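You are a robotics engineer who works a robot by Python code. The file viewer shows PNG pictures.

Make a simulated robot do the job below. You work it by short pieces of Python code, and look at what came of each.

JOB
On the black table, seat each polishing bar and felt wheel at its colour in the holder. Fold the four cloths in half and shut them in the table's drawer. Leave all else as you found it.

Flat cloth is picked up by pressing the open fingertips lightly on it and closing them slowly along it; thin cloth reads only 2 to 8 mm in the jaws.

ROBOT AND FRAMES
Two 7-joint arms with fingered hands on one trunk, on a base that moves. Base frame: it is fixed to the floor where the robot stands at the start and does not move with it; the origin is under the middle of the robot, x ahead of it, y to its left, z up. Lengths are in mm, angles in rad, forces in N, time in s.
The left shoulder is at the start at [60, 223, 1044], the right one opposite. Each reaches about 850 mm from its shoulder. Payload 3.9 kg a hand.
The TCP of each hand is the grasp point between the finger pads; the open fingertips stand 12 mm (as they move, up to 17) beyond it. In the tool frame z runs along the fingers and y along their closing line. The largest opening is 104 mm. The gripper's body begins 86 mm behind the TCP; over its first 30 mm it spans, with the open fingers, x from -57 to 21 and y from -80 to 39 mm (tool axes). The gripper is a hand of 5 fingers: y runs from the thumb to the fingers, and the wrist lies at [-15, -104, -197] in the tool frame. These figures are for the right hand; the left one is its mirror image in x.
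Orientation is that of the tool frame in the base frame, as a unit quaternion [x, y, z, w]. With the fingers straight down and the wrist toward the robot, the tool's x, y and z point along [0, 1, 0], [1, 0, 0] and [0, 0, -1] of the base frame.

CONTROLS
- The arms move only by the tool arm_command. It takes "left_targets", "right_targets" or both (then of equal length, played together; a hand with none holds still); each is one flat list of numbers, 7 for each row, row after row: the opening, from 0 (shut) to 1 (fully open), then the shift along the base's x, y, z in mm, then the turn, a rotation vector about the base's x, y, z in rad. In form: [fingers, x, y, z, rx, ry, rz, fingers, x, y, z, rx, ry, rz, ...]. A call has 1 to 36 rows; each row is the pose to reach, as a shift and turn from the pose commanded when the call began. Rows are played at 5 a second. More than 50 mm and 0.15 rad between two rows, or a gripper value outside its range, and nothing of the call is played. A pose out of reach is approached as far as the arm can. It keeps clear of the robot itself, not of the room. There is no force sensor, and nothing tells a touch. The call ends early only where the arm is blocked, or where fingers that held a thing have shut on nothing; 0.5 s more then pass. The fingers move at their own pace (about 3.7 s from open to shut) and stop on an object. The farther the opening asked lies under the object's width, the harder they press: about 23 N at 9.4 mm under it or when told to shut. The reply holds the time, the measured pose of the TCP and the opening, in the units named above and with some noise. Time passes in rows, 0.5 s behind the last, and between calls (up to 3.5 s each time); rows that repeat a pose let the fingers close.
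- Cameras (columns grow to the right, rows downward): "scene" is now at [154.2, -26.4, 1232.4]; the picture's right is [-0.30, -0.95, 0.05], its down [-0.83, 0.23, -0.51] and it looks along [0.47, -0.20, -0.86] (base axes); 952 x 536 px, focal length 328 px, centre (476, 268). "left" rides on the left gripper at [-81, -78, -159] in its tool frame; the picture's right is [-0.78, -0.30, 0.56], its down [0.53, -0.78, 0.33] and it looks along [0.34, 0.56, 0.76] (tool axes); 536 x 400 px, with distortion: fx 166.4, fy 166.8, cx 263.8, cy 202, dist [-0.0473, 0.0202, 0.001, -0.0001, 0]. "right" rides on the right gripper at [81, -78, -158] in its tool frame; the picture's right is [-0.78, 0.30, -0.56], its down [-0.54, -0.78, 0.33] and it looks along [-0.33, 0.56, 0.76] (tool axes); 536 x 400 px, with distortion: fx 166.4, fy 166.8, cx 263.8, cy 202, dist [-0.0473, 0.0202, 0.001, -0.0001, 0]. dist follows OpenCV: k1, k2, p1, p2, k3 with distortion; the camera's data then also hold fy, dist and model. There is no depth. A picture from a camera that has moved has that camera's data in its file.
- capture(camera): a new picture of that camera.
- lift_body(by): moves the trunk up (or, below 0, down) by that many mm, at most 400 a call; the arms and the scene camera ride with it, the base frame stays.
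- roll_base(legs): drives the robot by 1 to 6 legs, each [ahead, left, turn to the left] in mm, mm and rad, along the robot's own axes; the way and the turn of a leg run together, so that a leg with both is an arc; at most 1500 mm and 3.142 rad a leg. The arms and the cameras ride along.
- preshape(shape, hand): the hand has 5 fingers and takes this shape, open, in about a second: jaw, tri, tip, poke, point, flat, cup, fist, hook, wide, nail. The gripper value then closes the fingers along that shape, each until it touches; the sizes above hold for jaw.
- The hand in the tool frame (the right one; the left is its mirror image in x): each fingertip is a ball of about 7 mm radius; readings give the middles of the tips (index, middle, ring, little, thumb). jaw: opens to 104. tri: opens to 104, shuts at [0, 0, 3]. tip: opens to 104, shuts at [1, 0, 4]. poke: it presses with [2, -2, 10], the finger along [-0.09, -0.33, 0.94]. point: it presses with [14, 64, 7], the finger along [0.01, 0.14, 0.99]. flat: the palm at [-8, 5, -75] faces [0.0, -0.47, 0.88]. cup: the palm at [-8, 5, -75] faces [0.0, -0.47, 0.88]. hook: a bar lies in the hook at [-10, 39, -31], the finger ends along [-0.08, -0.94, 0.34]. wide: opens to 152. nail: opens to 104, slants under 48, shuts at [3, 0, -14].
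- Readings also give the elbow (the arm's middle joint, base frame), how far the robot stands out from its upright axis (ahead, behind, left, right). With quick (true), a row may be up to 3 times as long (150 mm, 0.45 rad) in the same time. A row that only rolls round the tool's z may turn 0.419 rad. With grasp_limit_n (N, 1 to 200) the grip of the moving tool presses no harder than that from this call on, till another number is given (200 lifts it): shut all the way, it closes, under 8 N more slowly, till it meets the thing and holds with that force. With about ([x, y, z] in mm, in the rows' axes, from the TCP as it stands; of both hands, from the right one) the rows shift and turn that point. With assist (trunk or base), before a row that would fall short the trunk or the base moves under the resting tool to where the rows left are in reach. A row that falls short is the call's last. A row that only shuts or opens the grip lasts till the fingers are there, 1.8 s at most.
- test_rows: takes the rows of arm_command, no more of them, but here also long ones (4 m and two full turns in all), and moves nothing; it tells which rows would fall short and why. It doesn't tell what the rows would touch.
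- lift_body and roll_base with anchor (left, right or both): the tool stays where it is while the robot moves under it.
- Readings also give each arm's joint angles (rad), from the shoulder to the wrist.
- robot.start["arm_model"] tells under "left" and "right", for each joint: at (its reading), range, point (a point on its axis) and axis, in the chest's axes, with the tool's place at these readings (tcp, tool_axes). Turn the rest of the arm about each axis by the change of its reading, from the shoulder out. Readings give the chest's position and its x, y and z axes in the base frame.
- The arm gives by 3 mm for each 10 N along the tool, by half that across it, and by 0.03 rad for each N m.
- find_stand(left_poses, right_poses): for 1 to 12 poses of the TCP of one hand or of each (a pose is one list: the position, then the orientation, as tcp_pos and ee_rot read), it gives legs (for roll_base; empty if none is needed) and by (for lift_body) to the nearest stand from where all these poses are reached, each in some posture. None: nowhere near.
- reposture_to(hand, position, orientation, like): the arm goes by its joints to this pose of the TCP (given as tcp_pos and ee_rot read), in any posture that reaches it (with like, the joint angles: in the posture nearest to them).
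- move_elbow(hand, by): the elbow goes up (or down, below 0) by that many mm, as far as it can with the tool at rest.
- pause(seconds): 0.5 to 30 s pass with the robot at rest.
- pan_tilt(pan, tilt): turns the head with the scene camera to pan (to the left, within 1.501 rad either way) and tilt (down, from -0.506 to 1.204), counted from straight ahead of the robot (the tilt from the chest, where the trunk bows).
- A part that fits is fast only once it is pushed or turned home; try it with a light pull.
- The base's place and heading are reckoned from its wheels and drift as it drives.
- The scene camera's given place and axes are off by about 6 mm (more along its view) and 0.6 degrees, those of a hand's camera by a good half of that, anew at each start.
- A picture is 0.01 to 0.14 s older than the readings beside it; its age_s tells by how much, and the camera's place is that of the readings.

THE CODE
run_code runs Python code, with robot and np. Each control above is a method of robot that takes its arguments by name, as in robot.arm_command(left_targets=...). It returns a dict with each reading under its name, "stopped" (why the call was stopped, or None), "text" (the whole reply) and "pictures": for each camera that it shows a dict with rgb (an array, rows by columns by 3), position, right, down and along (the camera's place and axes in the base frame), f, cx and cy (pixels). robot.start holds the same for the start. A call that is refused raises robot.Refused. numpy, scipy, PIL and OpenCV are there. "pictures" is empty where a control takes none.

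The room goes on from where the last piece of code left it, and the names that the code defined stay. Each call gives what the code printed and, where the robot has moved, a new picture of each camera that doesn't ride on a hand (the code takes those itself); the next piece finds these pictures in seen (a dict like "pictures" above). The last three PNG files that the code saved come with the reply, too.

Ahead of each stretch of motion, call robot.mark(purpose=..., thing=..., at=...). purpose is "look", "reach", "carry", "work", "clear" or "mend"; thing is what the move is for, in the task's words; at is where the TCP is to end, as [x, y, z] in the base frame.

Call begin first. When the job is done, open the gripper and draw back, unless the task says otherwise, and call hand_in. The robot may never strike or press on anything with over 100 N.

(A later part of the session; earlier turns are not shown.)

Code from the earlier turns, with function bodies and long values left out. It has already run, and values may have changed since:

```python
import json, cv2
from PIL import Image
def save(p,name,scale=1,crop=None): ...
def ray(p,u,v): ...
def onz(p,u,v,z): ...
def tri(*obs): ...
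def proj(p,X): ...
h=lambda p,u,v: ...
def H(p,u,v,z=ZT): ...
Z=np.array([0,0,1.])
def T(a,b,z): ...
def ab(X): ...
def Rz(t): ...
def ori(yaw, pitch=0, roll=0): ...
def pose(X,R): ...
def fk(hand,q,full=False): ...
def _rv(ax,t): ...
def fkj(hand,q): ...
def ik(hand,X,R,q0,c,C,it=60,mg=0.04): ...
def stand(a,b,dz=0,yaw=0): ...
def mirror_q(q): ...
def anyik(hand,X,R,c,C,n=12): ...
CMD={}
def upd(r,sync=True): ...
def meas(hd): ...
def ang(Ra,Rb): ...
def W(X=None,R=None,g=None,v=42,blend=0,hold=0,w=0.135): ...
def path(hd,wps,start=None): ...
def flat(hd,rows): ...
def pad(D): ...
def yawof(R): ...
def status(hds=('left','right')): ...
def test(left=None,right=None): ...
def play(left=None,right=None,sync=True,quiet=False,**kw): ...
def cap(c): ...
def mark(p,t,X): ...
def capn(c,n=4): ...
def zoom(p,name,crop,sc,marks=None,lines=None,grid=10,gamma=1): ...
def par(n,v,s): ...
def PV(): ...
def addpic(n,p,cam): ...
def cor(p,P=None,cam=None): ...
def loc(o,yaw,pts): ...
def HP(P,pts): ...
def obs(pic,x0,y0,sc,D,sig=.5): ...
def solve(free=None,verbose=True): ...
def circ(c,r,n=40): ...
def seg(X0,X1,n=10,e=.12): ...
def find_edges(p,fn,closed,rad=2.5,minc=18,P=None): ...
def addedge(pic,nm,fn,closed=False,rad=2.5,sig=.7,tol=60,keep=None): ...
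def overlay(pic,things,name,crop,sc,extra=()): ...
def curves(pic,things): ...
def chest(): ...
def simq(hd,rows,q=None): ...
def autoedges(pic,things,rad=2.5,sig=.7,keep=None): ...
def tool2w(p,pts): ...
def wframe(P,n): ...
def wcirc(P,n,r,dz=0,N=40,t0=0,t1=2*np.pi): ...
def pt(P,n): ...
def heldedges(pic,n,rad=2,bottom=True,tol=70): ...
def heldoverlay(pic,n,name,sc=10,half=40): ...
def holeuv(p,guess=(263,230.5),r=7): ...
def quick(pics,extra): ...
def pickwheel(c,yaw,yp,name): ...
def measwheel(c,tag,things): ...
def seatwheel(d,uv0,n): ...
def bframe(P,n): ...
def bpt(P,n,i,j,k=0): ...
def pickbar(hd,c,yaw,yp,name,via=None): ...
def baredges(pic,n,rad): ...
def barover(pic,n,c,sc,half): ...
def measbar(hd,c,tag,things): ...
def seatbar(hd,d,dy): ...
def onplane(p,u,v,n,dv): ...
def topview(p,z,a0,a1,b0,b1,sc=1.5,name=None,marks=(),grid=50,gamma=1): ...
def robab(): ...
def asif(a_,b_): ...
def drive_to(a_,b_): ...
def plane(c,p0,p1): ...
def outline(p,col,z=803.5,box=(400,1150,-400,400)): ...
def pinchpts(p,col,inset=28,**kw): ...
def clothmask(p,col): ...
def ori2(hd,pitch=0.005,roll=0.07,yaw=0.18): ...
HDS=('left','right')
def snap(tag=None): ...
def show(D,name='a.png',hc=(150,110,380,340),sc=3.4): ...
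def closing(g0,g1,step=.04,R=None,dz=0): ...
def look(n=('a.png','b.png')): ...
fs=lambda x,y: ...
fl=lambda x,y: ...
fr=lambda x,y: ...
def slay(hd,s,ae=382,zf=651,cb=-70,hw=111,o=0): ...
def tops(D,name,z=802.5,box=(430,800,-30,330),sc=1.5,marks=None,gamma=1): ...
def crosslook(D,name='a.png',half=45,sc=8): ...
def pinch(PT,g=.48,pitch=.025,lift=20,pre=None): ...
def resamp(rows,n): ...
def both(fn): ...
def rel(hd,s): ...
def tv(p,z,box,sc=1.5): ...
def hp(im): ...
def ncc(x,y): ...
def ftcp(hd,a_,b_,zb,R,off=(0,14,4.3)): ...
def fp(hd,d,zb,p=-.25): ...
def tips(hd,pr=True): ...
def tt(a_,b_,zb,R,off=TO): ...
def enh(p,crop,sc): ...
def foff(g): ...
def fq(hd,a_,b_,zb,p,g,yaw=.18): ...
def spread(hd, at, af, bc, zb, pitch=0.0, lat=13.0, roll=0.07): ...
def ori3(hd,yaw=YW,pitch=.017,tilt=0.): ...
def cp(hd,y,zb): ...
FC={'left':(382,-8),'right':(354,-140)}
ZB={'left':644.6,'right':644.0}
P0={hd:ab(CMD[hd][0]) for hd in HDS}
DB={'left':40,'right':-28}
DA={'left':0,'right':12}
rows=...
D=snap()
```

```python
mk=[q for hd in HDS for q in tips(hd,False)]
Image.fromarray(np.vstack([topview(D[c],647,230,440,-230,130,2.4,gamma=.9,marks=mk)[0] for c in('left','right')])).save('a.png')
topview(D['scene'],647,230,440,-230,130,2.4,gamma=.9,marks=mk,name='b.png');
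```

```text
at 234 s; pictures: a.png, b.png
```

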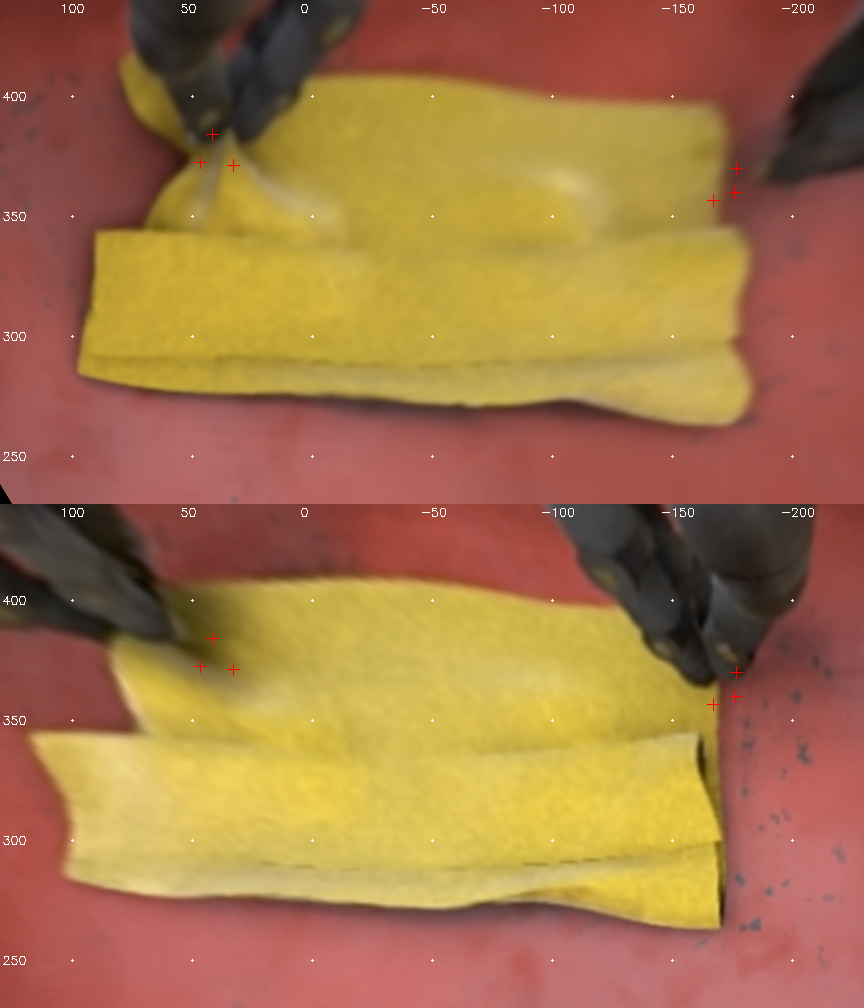

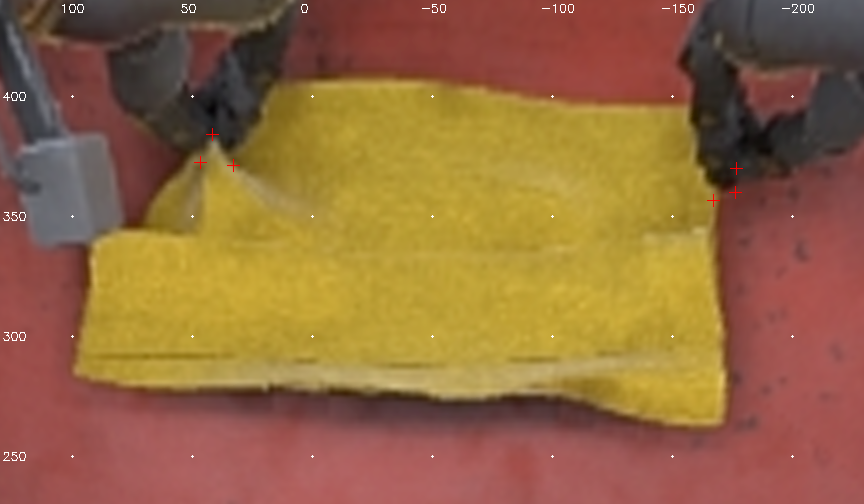

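```python
hd='right';Rr=ori3(hd,1.2,0.0);FC[hd]=(381,-100)
def cp2(y,zb):return T(*FC['right'],zb+7+3.6)-Rr[:,1]*np.array([1,1,0])*y
rw=path(hd,[W(cp2(32,661),Rr,.46,v=7,blend=5),W(cp2(32,651),v=5,blend=2),W(cp2(32,643.6),v=3)])
rw+=[(cp2(32-2.2*k,643.6),Rr,.335) for k in(1,2,3)]
if 'every row' in test(right=rw):
    mark('reach','yellow cloth: its right tail corner',rw[-1][0])
    play(right=rw,sync=False);tips('right')
    D=snap()
    Image.fromarray(np.hstack([zoom(D['left'],None,(230,80,370,220),5.5,gamma=.9),zoom(D['right'],None,(180,160,320,300),5.5,gamma=.9)])).save('a.png')
    zoom(D['scene'],'b.png',(470,280,590,370),9);
```

```text
14 rows: every row is in reach
right fingertips at the last pose, as now bent (base frame): [[341.0, -173.0, 651.0], [356.0, -183.0, 652.0], [366.0, -198.0, 718.0], [376.0, -205.0, 723.0], [345.0, -185.0, 653.0]]
right: abz [ 371.3 -123.2  655.7] yaw 1.204 zaxis [-0.002  0.004 -1.   ] gap 23.0 q [0.906, 0.717, -1.309, 1.511, 1.396, -0.719, -0.609] elbow [ 133.7 -421.1  947. ] t 237.6
   meas-cmd [-0.5  0.5  1.5] 0.0061
right tool [[7.7, 12.8, 2.7], [-9.1, 15.0, 1.8], [0.9, -10.5, -0.5]] abz [[368.7, -108.5, 653.1], [385.2, -112.5, 653.9], [366.7, -132.7, 656.2]] err [-0.5  0.5  1.5]
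at 238 s; pictures: scene, a.png, b.png
```

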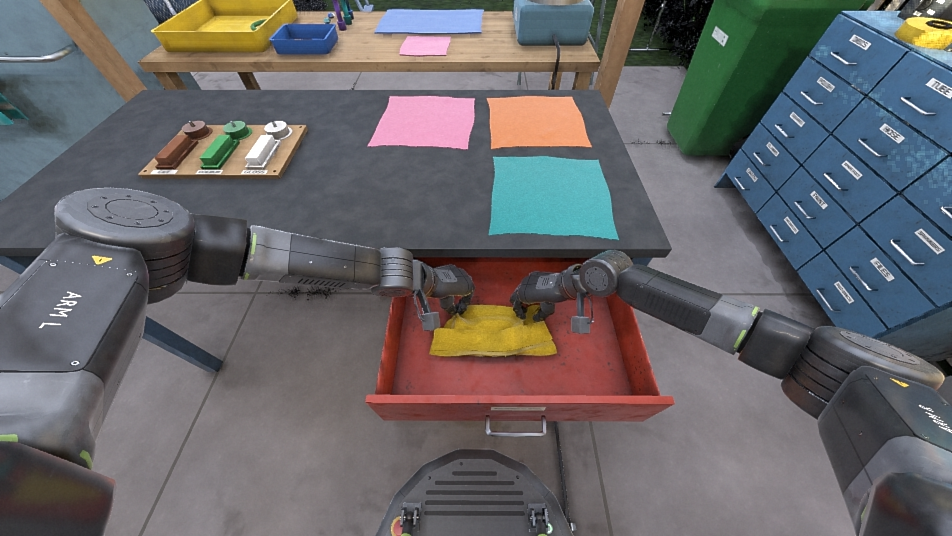

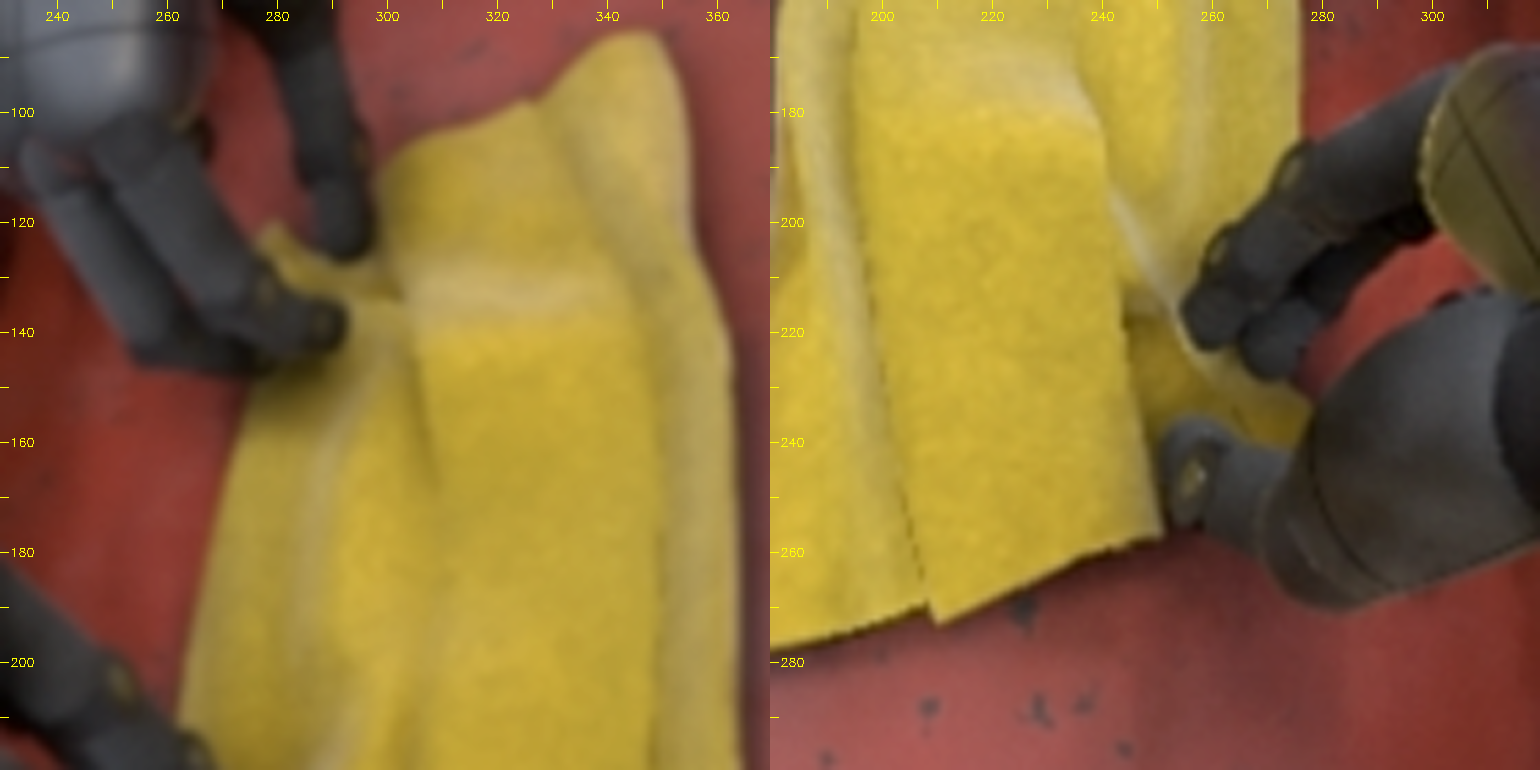

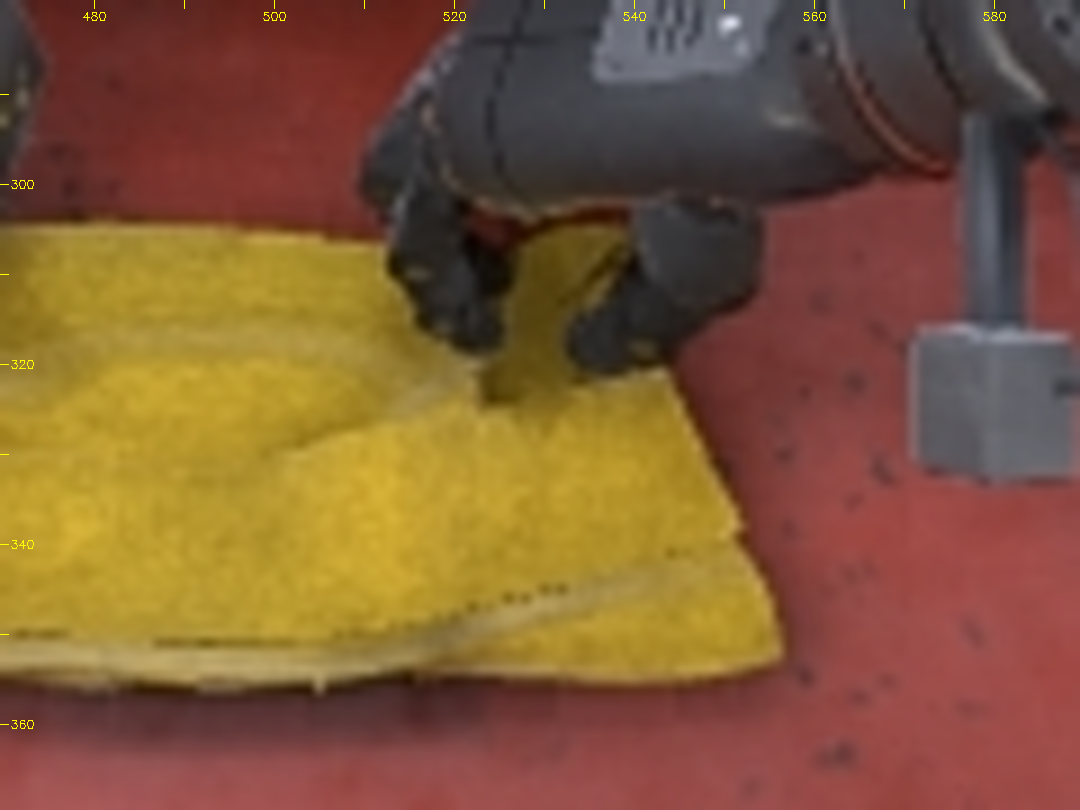

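```python
X=CMD['right'][0]
r=play(right=[(X-Z*1.5+Rr[:,1]*1.5,Rr,0)]*2+[(X-Z*1.5+Rr[:,1]*2,Rr,0)]*2,sync=False);tips('right')
if not r['stopped']:
    r=play(right=path('right',[W(T(372,-126,676),v=7)]),sync=False);tips('right')
D=snap()
Image.fromarray(np.hstack([zoom(D['left'],None,(230,80,370,220),5.5,gamma=.9),zoom(D['right'],None,(180,160,320,300),5.5,gamma=.9)])).save('a.png')
zoom(D['scene'],'b.png',(420,270,600,380),7);
```

```text
right: abz [ 372.8 -120.2  656.7] yaw 1.202 zaxis [-0.001  0.01  -1.   ] gap 7.6 q [0.908, 0.71, -1.307, 1.504, 1.398, -0.717, -0.611] elbow [ 135.5 -419.8  946.1] t 239.4
   meas-cmd [0.2 1.6 4. ] 0.0104
right tool [[8.2, 7.7, 2.4], [-8.4, 9.4, 2.8], [0.3, -6.7, 0.4]] abz [[367.9, -110.1, 654.4], [384.0, -114.5, 653.9], [370.1, -126.4, 656.2]] err [0.2 1.6 4. ]
right: abz [ 370.9 -125.9  676.7] yaw 1.202 zaxis [-0.002  0.004 -1.   ] gap 3.6 q [0.929, 0.747, -1.295, 1.567, 1.389, -0.754, -0.569] elbow [ 133.  -429.3  955. ] t 240.9
   meas-cmd [-1.1  0.1  0.7] 0.005
right tool [[10.6, 9.2, 4.1], [-10.0, 8.2, 3.6], [1.0, -6.8, 1.6]] abz [[364.4, -113.5, 672.7], [383.2, -121.9, 673.1], [367.6, -131.9, 675.1]] err [-1.1  0.1  0.7]
at 241 s; pictures: scene, a.png, b.png
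```

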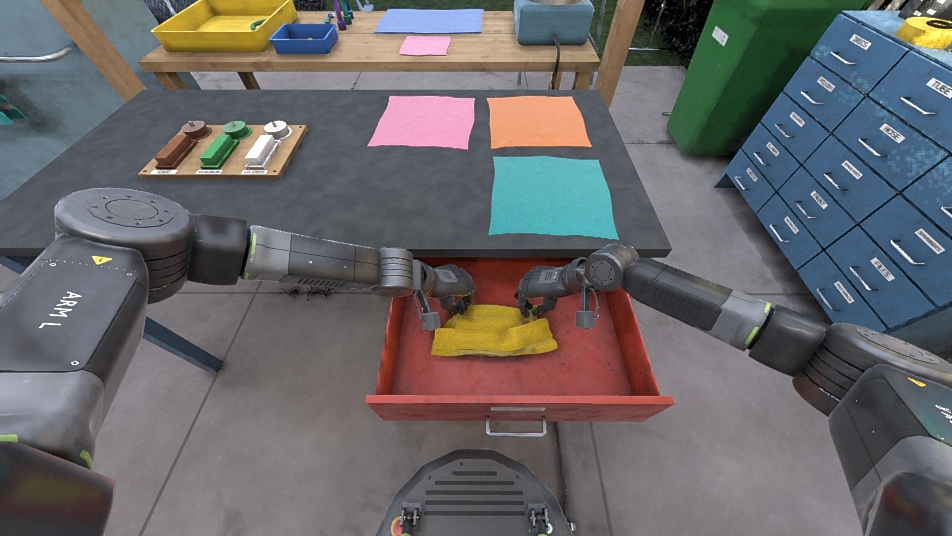

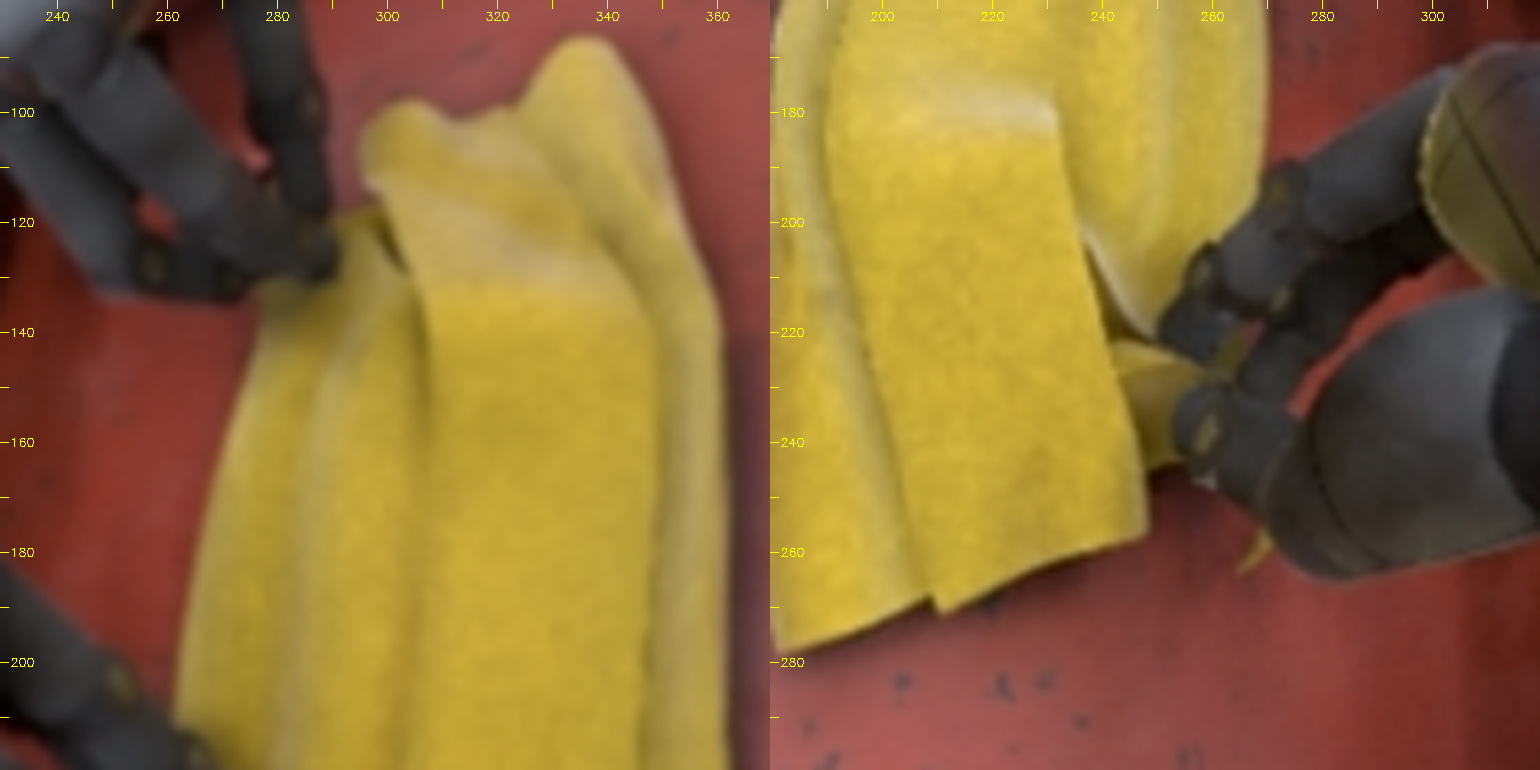

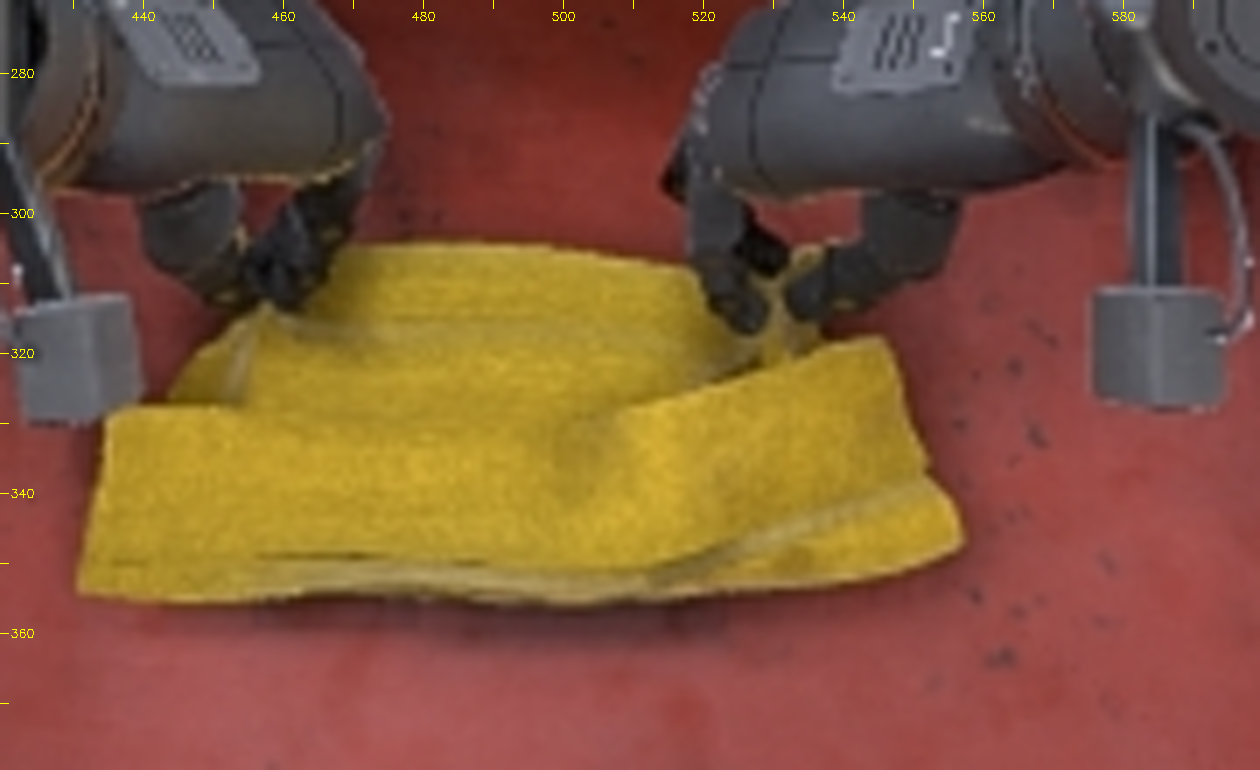

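```python
cb=-62;HW=81.5;RH={hd:CMD[hd][1] for hd in HDS}
rows=both(lambda hd,s:[W(T(345,-50+s*HW,725),v=14,blend=20),W(T(290,-56+s*HW,775),v=16,blend=25),W(T(290,cb+s*HW,860),v=18,blend=25),W(T(330,cb+s*HW,925),v=16)])
if 'every row' in test(**rows):
    mark('mend','yellow cloth: lift it so it unrolls',rows['left'][-1][0])
    play(**rows,sync=False);tips('left');tips('right')
    D=snap()
    Image.fromarray(np.hstack([zoom(D['left'],None,(190,80,450,340),3,gamma=.9),zoom(D['right'],None,(86,80,346,340),3,gamma=.9)])).save('a.png')
    zoom(D['scene'],'b.png',(410,210,630,400),5.5);
```

```text
19 rows: every row is in reach
left fingertips at the last pose, as now bent (base frame): [[322.0, -37.0, 922.0], [336.0, -31.0, 921.0], [349.0, -19.0, 991.0], [360.0, -14.0, 997.0], [325.0, -24.0, 922.0]]
right fingertips at the last pose, as now bent (base frame): [[297.0, -181.0, 921.0], [315.0, -192.0, 922.0], [321.0, -211.0, 990.0], [331.0, -218.0, 995.0], [298.0, -200.0, 924.0]]
left: abz [329.4  19.  926.5] yaw -1.029 zaxis [ 0.011 -0.013 -1.   ] gap 0.0 q [1.92, 0.637, -1.868, 2.049, 1.391, -0.74, 0.496] elbow [ 203.3  404.5 1186. ] t 245.1
   meas-cmd [-0.6 -0.5  1.5] 0.0031
right: abz [ 329.7 -143.3  925.6] yaw 1.204 zaxis [-0.004  0.004 -1.   ] gap 0.0 q [1.274, 0.977, -1.084, 2.033, 1.59, -1.176, -0.218] elbow [ 128.4 -482.7 1054. ] t 245.1
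   meas-cmd [-0.3  0.2  0.6] 0.007
left tool [[-7.3, 0.8, 4.8], [8.0, 0.2, 5.8], [0.4, -10.2, 3.9]] abz [[323.6, 14.5, 921.7], [336.4, 22.9, 920.7], [324.5, 27.9, 922.4]] err [-0.6 -0.5  1.5]
right tool [[13.8, 5.7, 5.3], [-9.3, 2.2, 2.3], [6.3, -5.8, 1.8]] abz [[318.8, -133.0, 920.4], [339.1, -144.6, 923.3], [321.7, -146.4, 923.8]] err [-0.3  0.2  0.6]
at 247 s; pictures: scene, a.png, b.png
```

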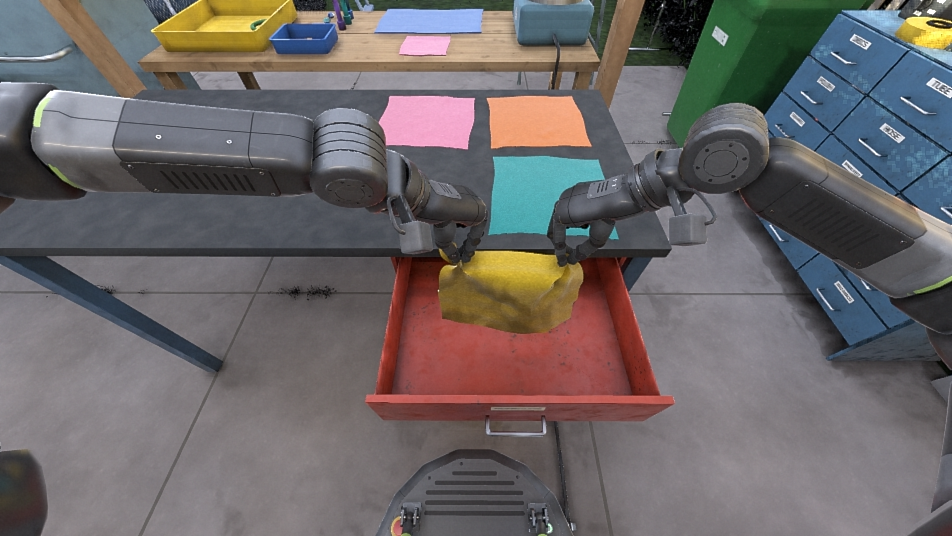

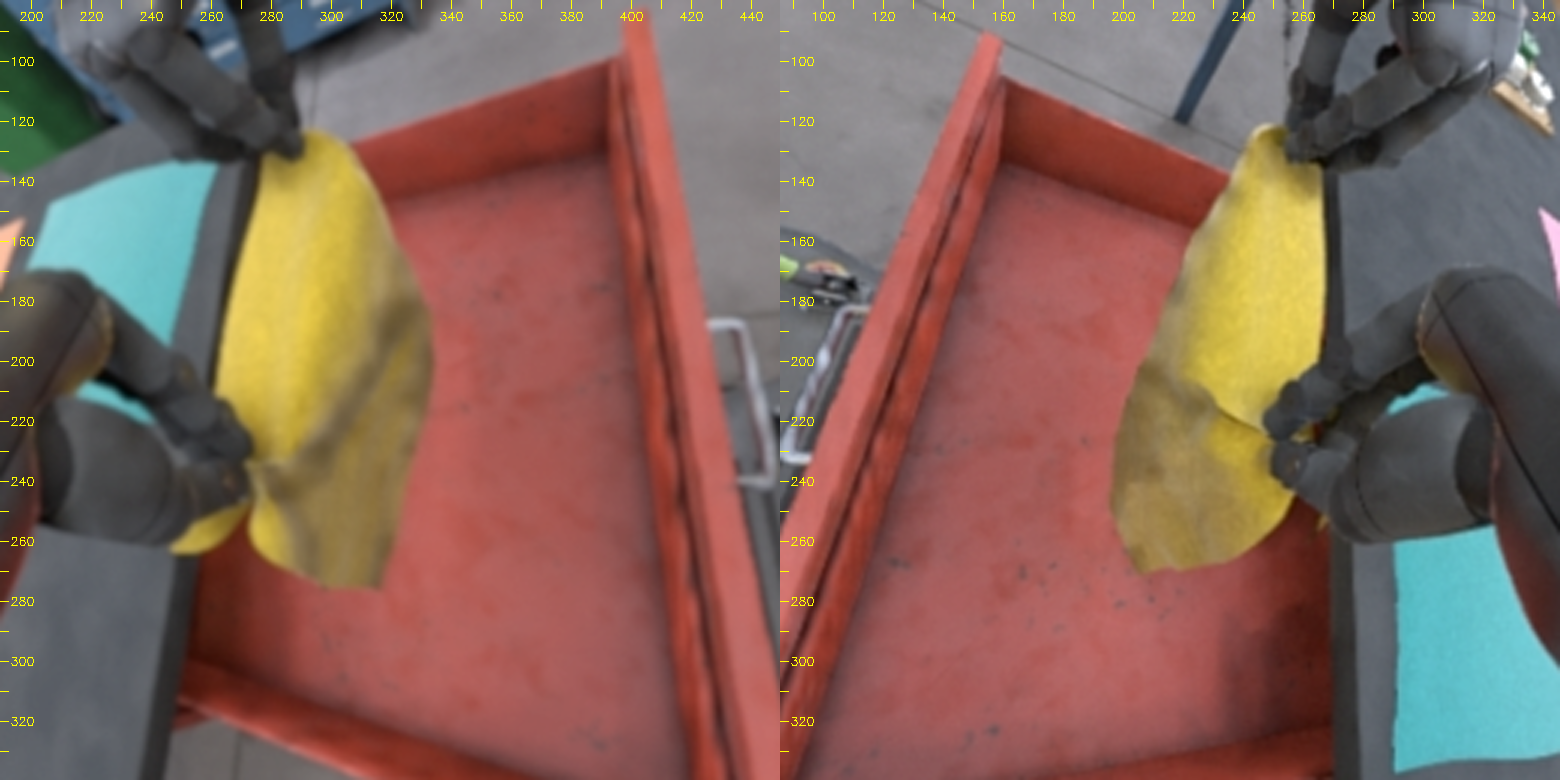

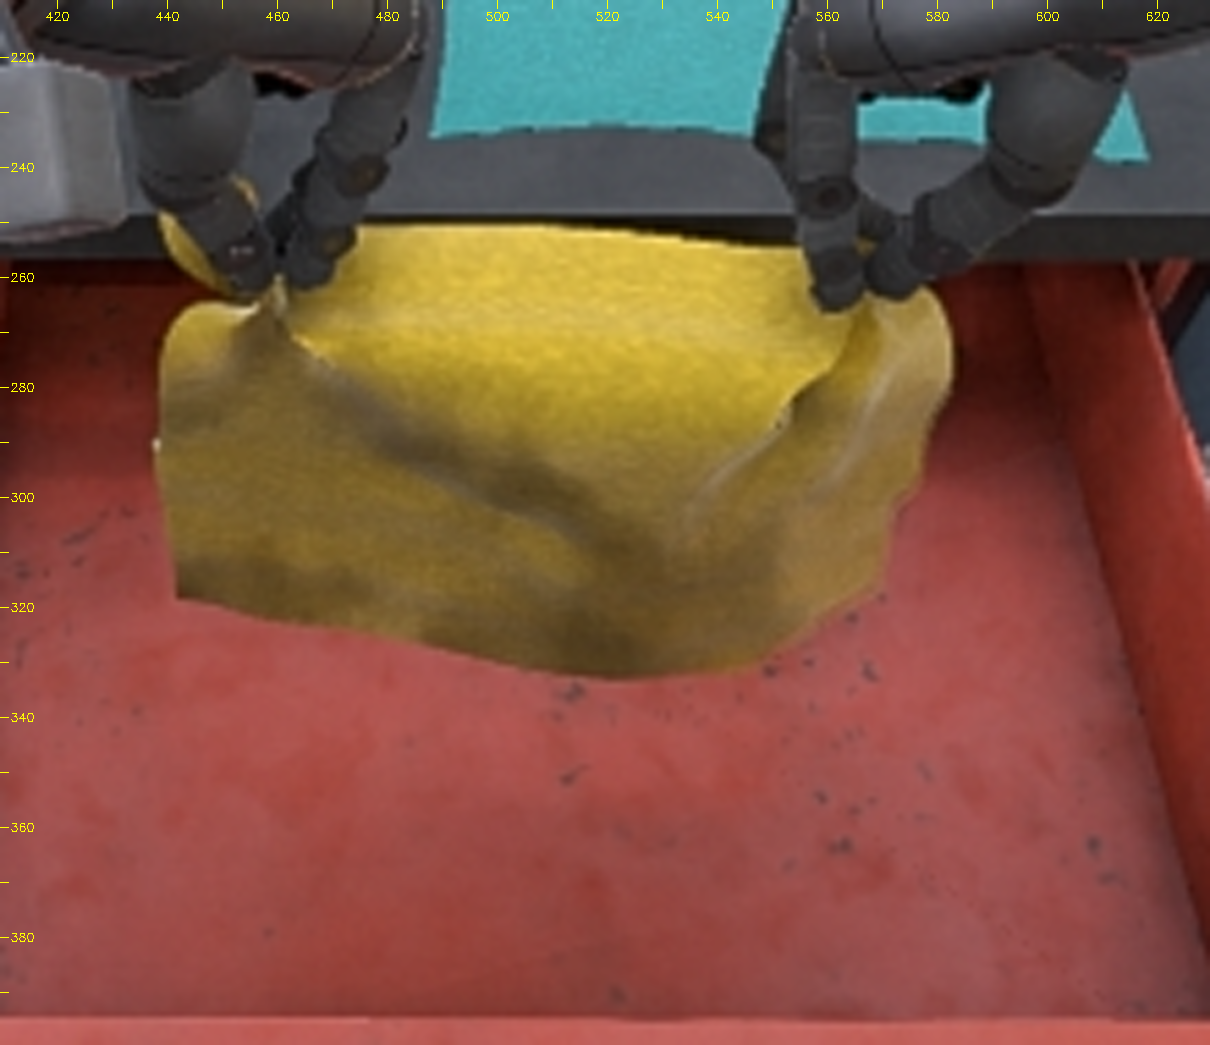

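```python
S_,L_,R_=[cor(D[c]) for c in('scene','left','right')]
for nm,o in dict(cl=[(S_,441.5,318.5),(L_,316,276)],cr=[(S_,569.5,314.5),(R_,207,270.5)]).items():
    X,e=tri(*o);print(nm,ab(X),e)
for uv in[(470,324),(500,331),(520,333.5),(545,330)]:print(uv,ab(onz(S_,*uv,690)))
for uv in[(480,250.3),(510,250.5),(540,253)]:print('top',uv,ab(onz(S_,*uv,918)))
for uv in[(262,195),(268,165)]:print('topL',uv,ab(onz(L_,*uv,918)))
for uv in[(267,150),(267,185)]:print('topR',uv,ab(onz(R_,*uv,918)))
print('cornerL',[ab(q) for q in[tri((S_,452,241),(L_,246,263))[0]]])
Image.fromarray(np.hstack([zoom(D['left'],None,(230,200,340,300),7,gamma=.8),zoom(D['right'],None,(180,185,290,285),7,gamma=.8)])).save('a.png')
```

```text
cl [333.1  68.3 711.7] [1.1, 1.1]
cr [ 322.1 -182.3  750.9] [0.0, 0.0]
(470, 324) [331.4  11.3 690. ]
(500, 331) [315.7 -51.2 690. ]
(520, 333.5) [310.3 -92.2 690. ]
(545, 330) [ 318.5 -144.7  690. ]
top (480, 250.3) [344.4  -8.2 918. ]
top (510, 250.5) [344.2 -55.1 918. ]
top (540, 253) [ 339.4 -101.5  918. ]
topL (262, 195) [346.7 -31.6 918. ]
topL (268, 165) [344.8 -77.8 918. ]
topR (267, 150) [345.3 -12.8 918. ]
topR (267, 185) [344.1 -75.  918. ]
cornerL [array([558.1,  65.3, 683.3])]
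at 247 s; pictures: a.png
```

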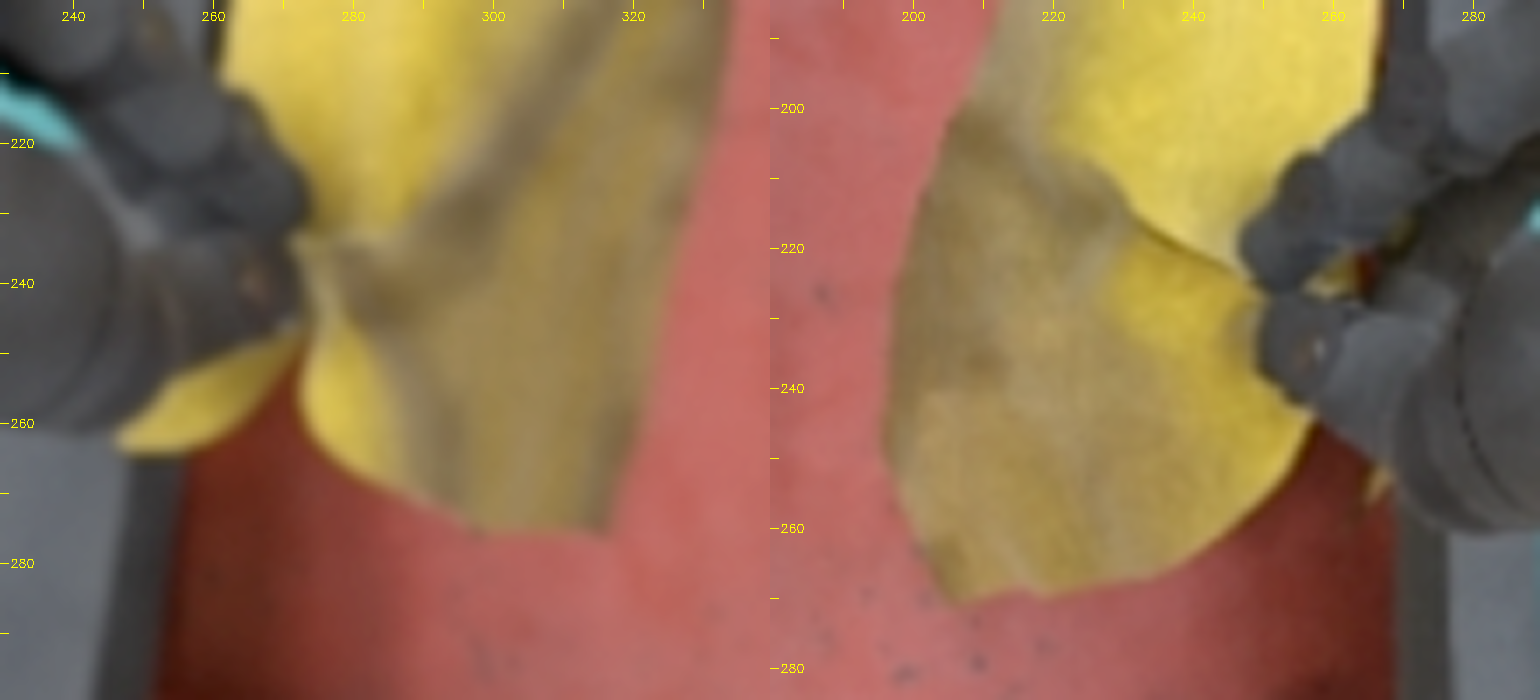

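```python
D={c:capn(c,3) for c in('scene','left','right')}
for c in D:D[c]['cam']=c
S_,L_,R_=[cor(D[c]) for c in('scene','left','right')]
def ymask(p):
    im=cv2.GaussianBlur(p['rgb'].astype(np.float32),(0,0),.7);r,g,b=im[...,0],im[...,1],im[...,2]
    return (g-b)/(g+b+1)
def at(m,uv):return cv2.remap(m,np.float32(uv[:,0])[None],np.float32(uv[:,1])[None],cv2.INTER_LINEAR)[0]
mS,mL,mR=ymask(S_),ymask(L_),ymask(R_)
print(mS[300,500],mS[345,500],mL[230,315],mL[230,345],mR[240,210],mR[240,180])
for u in range(444,572,8):
    col=mS[280:350,u];th=(mS[345,500]+mS[300,500])/2;i=np.where(col>th)[0].max();v=280+i+(col[i]-th)/(col[i]-col[i+1])
    zs=np.arange(640,860,1.);Xs=np.array([onz(S_,u,v,z) for z in zs]);out=[]
    for m,P_,t in((mL,L_,(mL[230,315]+mL[230,345])/2),(mR,R_,(mR[240,210]+mR[240,180])/2)):
        w=at(m,proj(P_,Xs))>t;k=np.where(w[1:]!=w[:-1])[0];out.append([ab(Xs[j]).round().tolist() for j in k])
    print(u,round(v,1),out)
```

```text
0.28232783 0.025898816 0.28990793 0.04103066 0.2833177 0.040212825
444 318.4 [[], [[342.0, 66.0, 694.0], [293.0, 55.0, 789.0], [288.0, 54.0, 798.0]]]
452 320.2 [[[332.0, 48.0, 705.0]], [[336.0, 49.0, 697.0], [279.0, 39.0, 809.0], [274.0, 38.0, 818.0]]]
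460 322.6 [[[327.0, 32.0, 705.0]], [[331.0, 32.0, 697.0], [264.0, 24.0, 829.0], [261.0, 24.0, 835.0]]]
468 323.6 [[[324.0, 15.0, 706.0]], [[328.0, 15.0, 699.0]]]
476 324.9 [[[321.0, -2.0, 708.0]], [[328.0, -1.0, 693.0]]]
484 326.3 [[[318.0, -18.0, 706.0]], [[319.0, -18.0, 704.0]]]
492 327.8 [[[316.0, -34.0, 704.0]], [[311.0, -34.0, 715.0]]]
500 329.9 [[[314.0, -51.0, 700.0]], [[310.0, -50.0, 708.0]]]
508 331.5 [[[309.0, -66.0, 702.0]], [[306.0, -66.0, 709.0]]]
516 332.6 [[[307.0, -83.0, 702.0]], [[304.0, -82.0, 708.0]]]
524 333.3 [[[305.0, -99.0, 702.0]], [[304.0, -98.0, 705.0]]]
532 332.7 [[[308.0, -116.0, 698.0]], [[305.0, -114.0, 705.0]]]
540 333.0 [[[307.0, -132.0, 700.0]], [[305.0, -131.0, 704.0]]]
548 331.1 [[[309.0, -147.0, 704.0]], [[325.0, -155.0, 671.0]]]
556 325.6 [[[320.0, -164.0, 708.0]], [[351.0, -181.0, 645.0], [321.0, -165.0, 705.0]]]
564 320.5 [[[319.0, -175.0, 732.0]], [[330.0, -181.0, 711.0], [316.0, -173.0, 738.0]]]
at 247 s; pictures: none, as the robot has not moved
```

```python
cb=-66
rows=both(lambda hd,s:[W(T(400,cb+s*HW,915),v=20,blend=20),W(T(458,cb+s*HW,890),v=14,hold=1),W(T(417,cb+s*HW,870),v=13,blend=15),W(T(360,cb+s*HW,838),v=16,blend=20),W(T(307,cb+s*HW,803),v=16,blend=20),W(T(266,cb+s*HW,750),v=16)])
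if 'every row' in test(**rows):
    mark('work','yellow cloth: lay it folded in half in the drawer',rows['left'][-1][0])
    play(**rows,sync=False);tips('left');tips('right')
    D=snap()
    Image.fromarray(np.hstack([zoom(D['left'],None,(150,60,410,320),3,gamma=.9),zoom(D['right'],None,(126,60,386,320),3,gamma=.9)])).save('a.png')
    zoom(D['scene'],'b.png',(410,270,630,400),6)
    tops(D,'c.png',z=647,box=(180,460,-250,110),sc=1.5)
```

```text
26 rows: every row is in reach
left fingertips at the last pose, as now bent (base frame): [[258.0, -31.0, 747.0], [272.0, -25.0, 746.0], [285.0, -13.0, 816.0], [296.0, -7.0, 822.0], [261.0, -17.0, 747.0]]
right fingertips at the last pose, as now bent (base frame): [[229.0, -176.0, 745.0], [247.0, -191.0, 748.0], [258.0, -205.0, 815.0], [267.0, -212.0, 820.0], [230.0, -190.0, 748.0]]
left: abz [265.5  14.4 751. ] yaw -1.027 zaxis [ 0.012 -0.015 -1.   ] gap 0.0 q [1.44, 0.613, -1.95, 2.098, 0.625, -0.726, 0.86] elbow [ 207.2  399.  1053. ] t 252.8
   meas-cmd [-0.5 -1.1  1. ] 0.0044
right: abz [ 265.8 -147.6  750.9] yaw 1.204 zaxis [-0.002  0.004 -1.   ] gap 0.0 q [0.881, 1.056, -1.26, 2.103, 1.216, -0.799, -0.244] elbow [  72.9 -496.7 1000. ] t 252.8
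   meas-cmd [-0.2 -0.1  0.9] 0.0061
left tool [[-7.3, 0.8, 4.8], [8.0, 0.2, 5.8], [0.4, -10.2, 3.9]] abz [[259.7, 9.9, 746.2], [272.5, 18.3, 745.2], [260.6, 23.3, 746.9]] err [-0.5 -1.1  1. ]
right tool [[13.8, 5.7, 5.3], [-9.3, 2.2, 2.3], [6.3, -5.8, 1.8]] abz [[254.9, -137.3, 745.7], [275.2, -148.9, 748.6], [257.8, -150.8, 749.1]] err [-0.2 -0.1  0.9]
at 253 s; pictures: scene, a.png, b.png, c.png
```

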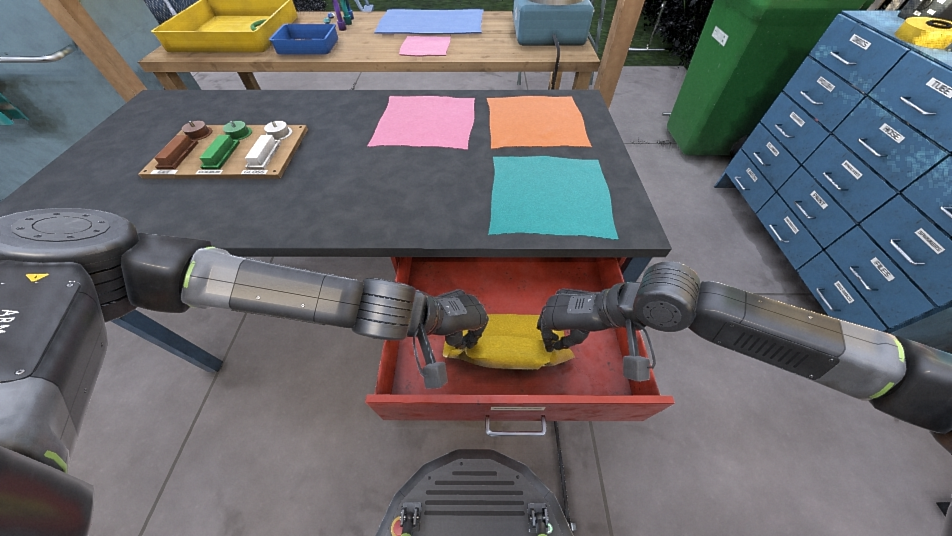

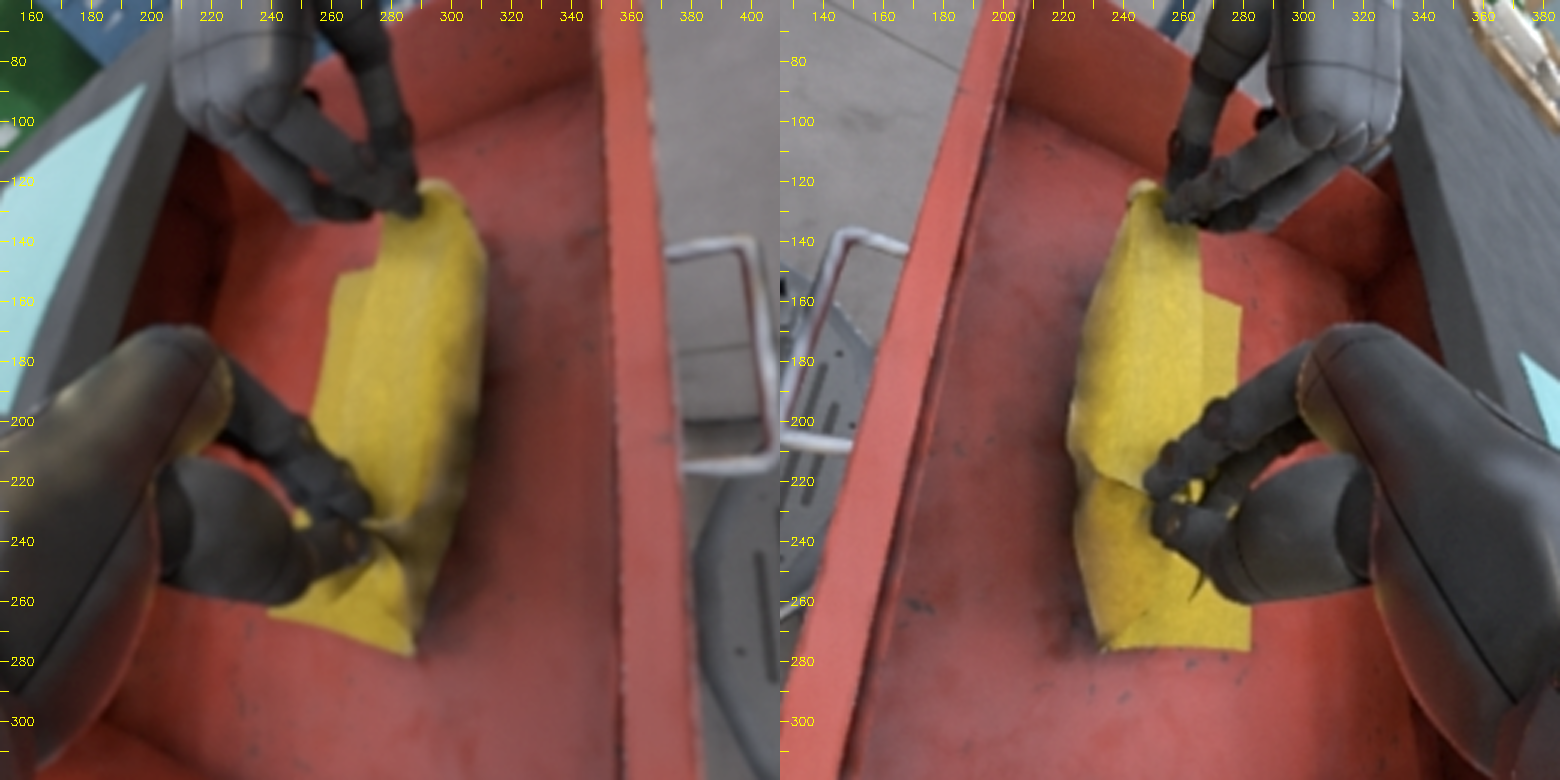

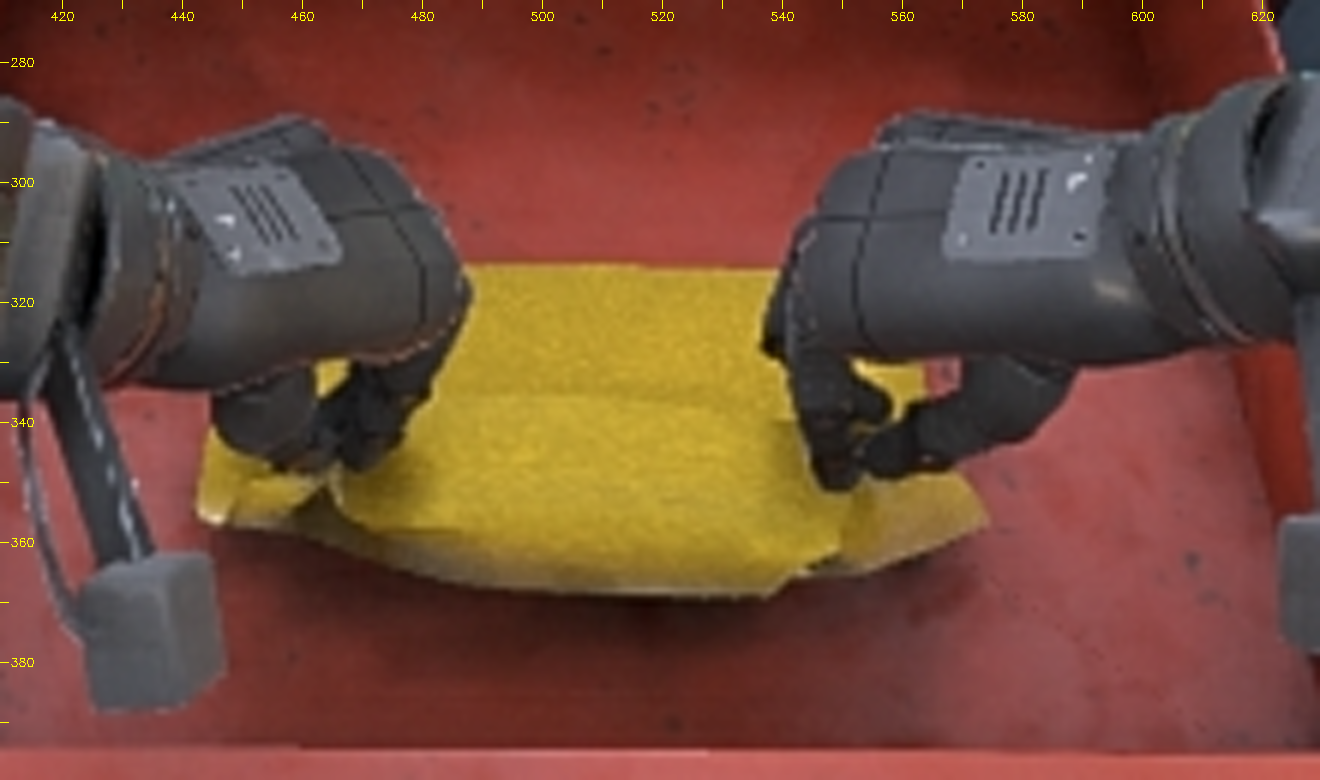

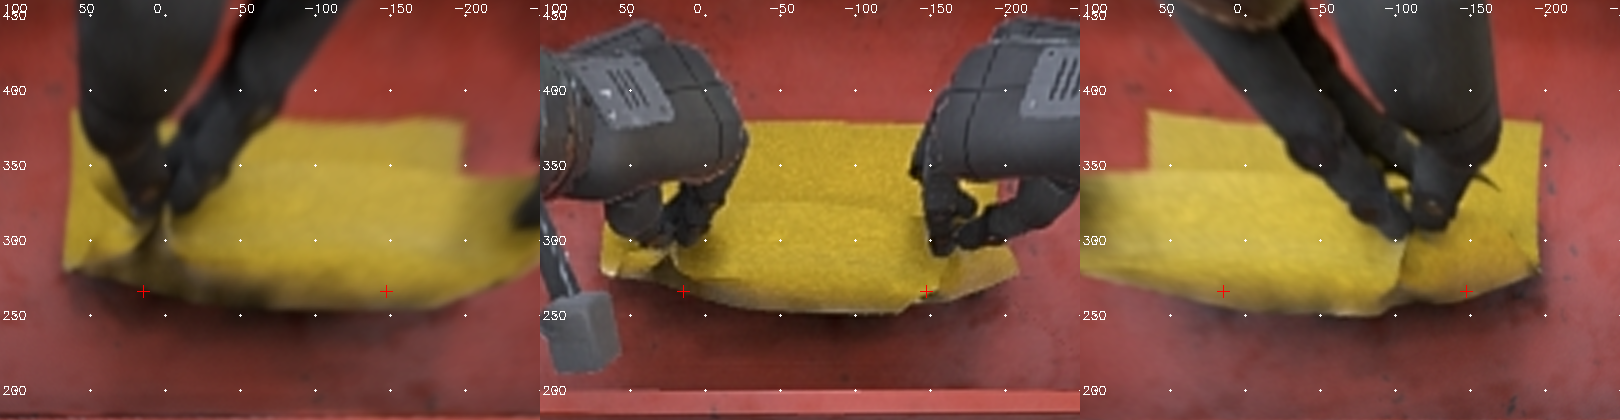

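```python
DA={'left':2,'right':-2};cb=-67
rows=both(lambda hd,s:[W(T(242+DA[hd],cb+s*HW,724),v=12,hold=0),W(T(277+DA[hd],cb+s*HW,733),v=13,blend=18),W(T(316+DA[hd],cb+s*HW,720),v=14,blend=18),W(T(345+DA[hd],cb+s*HW,694),v=13,blend=14),W(T(360+DA[hd],cb+s*HW,670),v=10)])
if 'every row' in test(**rows):
    play(**rows,sync=False);tips('left');tips('right')
    D=snap()
    Image.fromarray(np.hstack([zoom(D['left'],None,(170,60,430,320),3,gamma=.9),zoom(D['right'],None,(106,60,366,320),3,gamma=.9)])).save('a.png')
    zoom(D['scene'],'b.png',(410,270,630,400),6)
    tops(D,'c.png',z=647,box=(180,460,-250,110),sc=1.5)
```

```text
16 rows: every row is in reach
left fingertips at the last pose, as now bent (base frame): [[353.0, -47.0, 667.0], [366.0, -41.0, 666.0], [380.0, -29.0, 736.0], [391.0, -24.0, 742.0], [356.0, -34.0, 667.0]]
right fingertips at the last pose, as now bent (base frame): [[320.0, -191.0, 665.0], [338.0, -206.0, 668.0], [348.0, -221.0, 735.0], [358.0, -228.0, 740.0], [321.0, -206.0, 668.0]]
left: abz [361.4  14.2 670.4] yaw -1.029 zaxis [ 0.011 -0.013 -1.   ] gap 0.0 q [1.41, 0.443, -2.061, 1.599, 0.84, -0.384, 0.627] elbow [ 229.1  350.9 1036. ] t 256.7
   meas-cmd [-0.6 -0.3  0.4] 0.0031
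right: abz [ 357.2 -148.3  670.5] yaw 1.204 zaxis [-0.004  0.004 -1.   ] gap 0.0 q [0.895, 0.813, -1.288, 1.606, 1.415, -0.733, -0.611] elbow [ 118.4 -445.8  958. ] t 256.7
   meas-cmd [-0.8  0.2  0.5] 0.007
left tool [[-7.3, 0.8, 4.8], [8.0, 0.2, 5.8], [0.4, -10.2, 3.9]] abz [[355.7, 9.6, 665.6], [368.5, 18.0, 664.6], [356.6, 23.1, 666.3]] err [-0.6 -0.3  0.4]
right tool [[13.8, 5.7, 5.3], [-9.3, 2.2, 2.3], [6.3, -5.8, 1.8]] abz [[346.4, -138.0, 665.3], [366.7, -149.5, 668.2], [349.3, -151.4, 668.7]] err [-0.8  0.2  0.5]
at 257 s; pictures: scene, a.png, b.png, c.png
```

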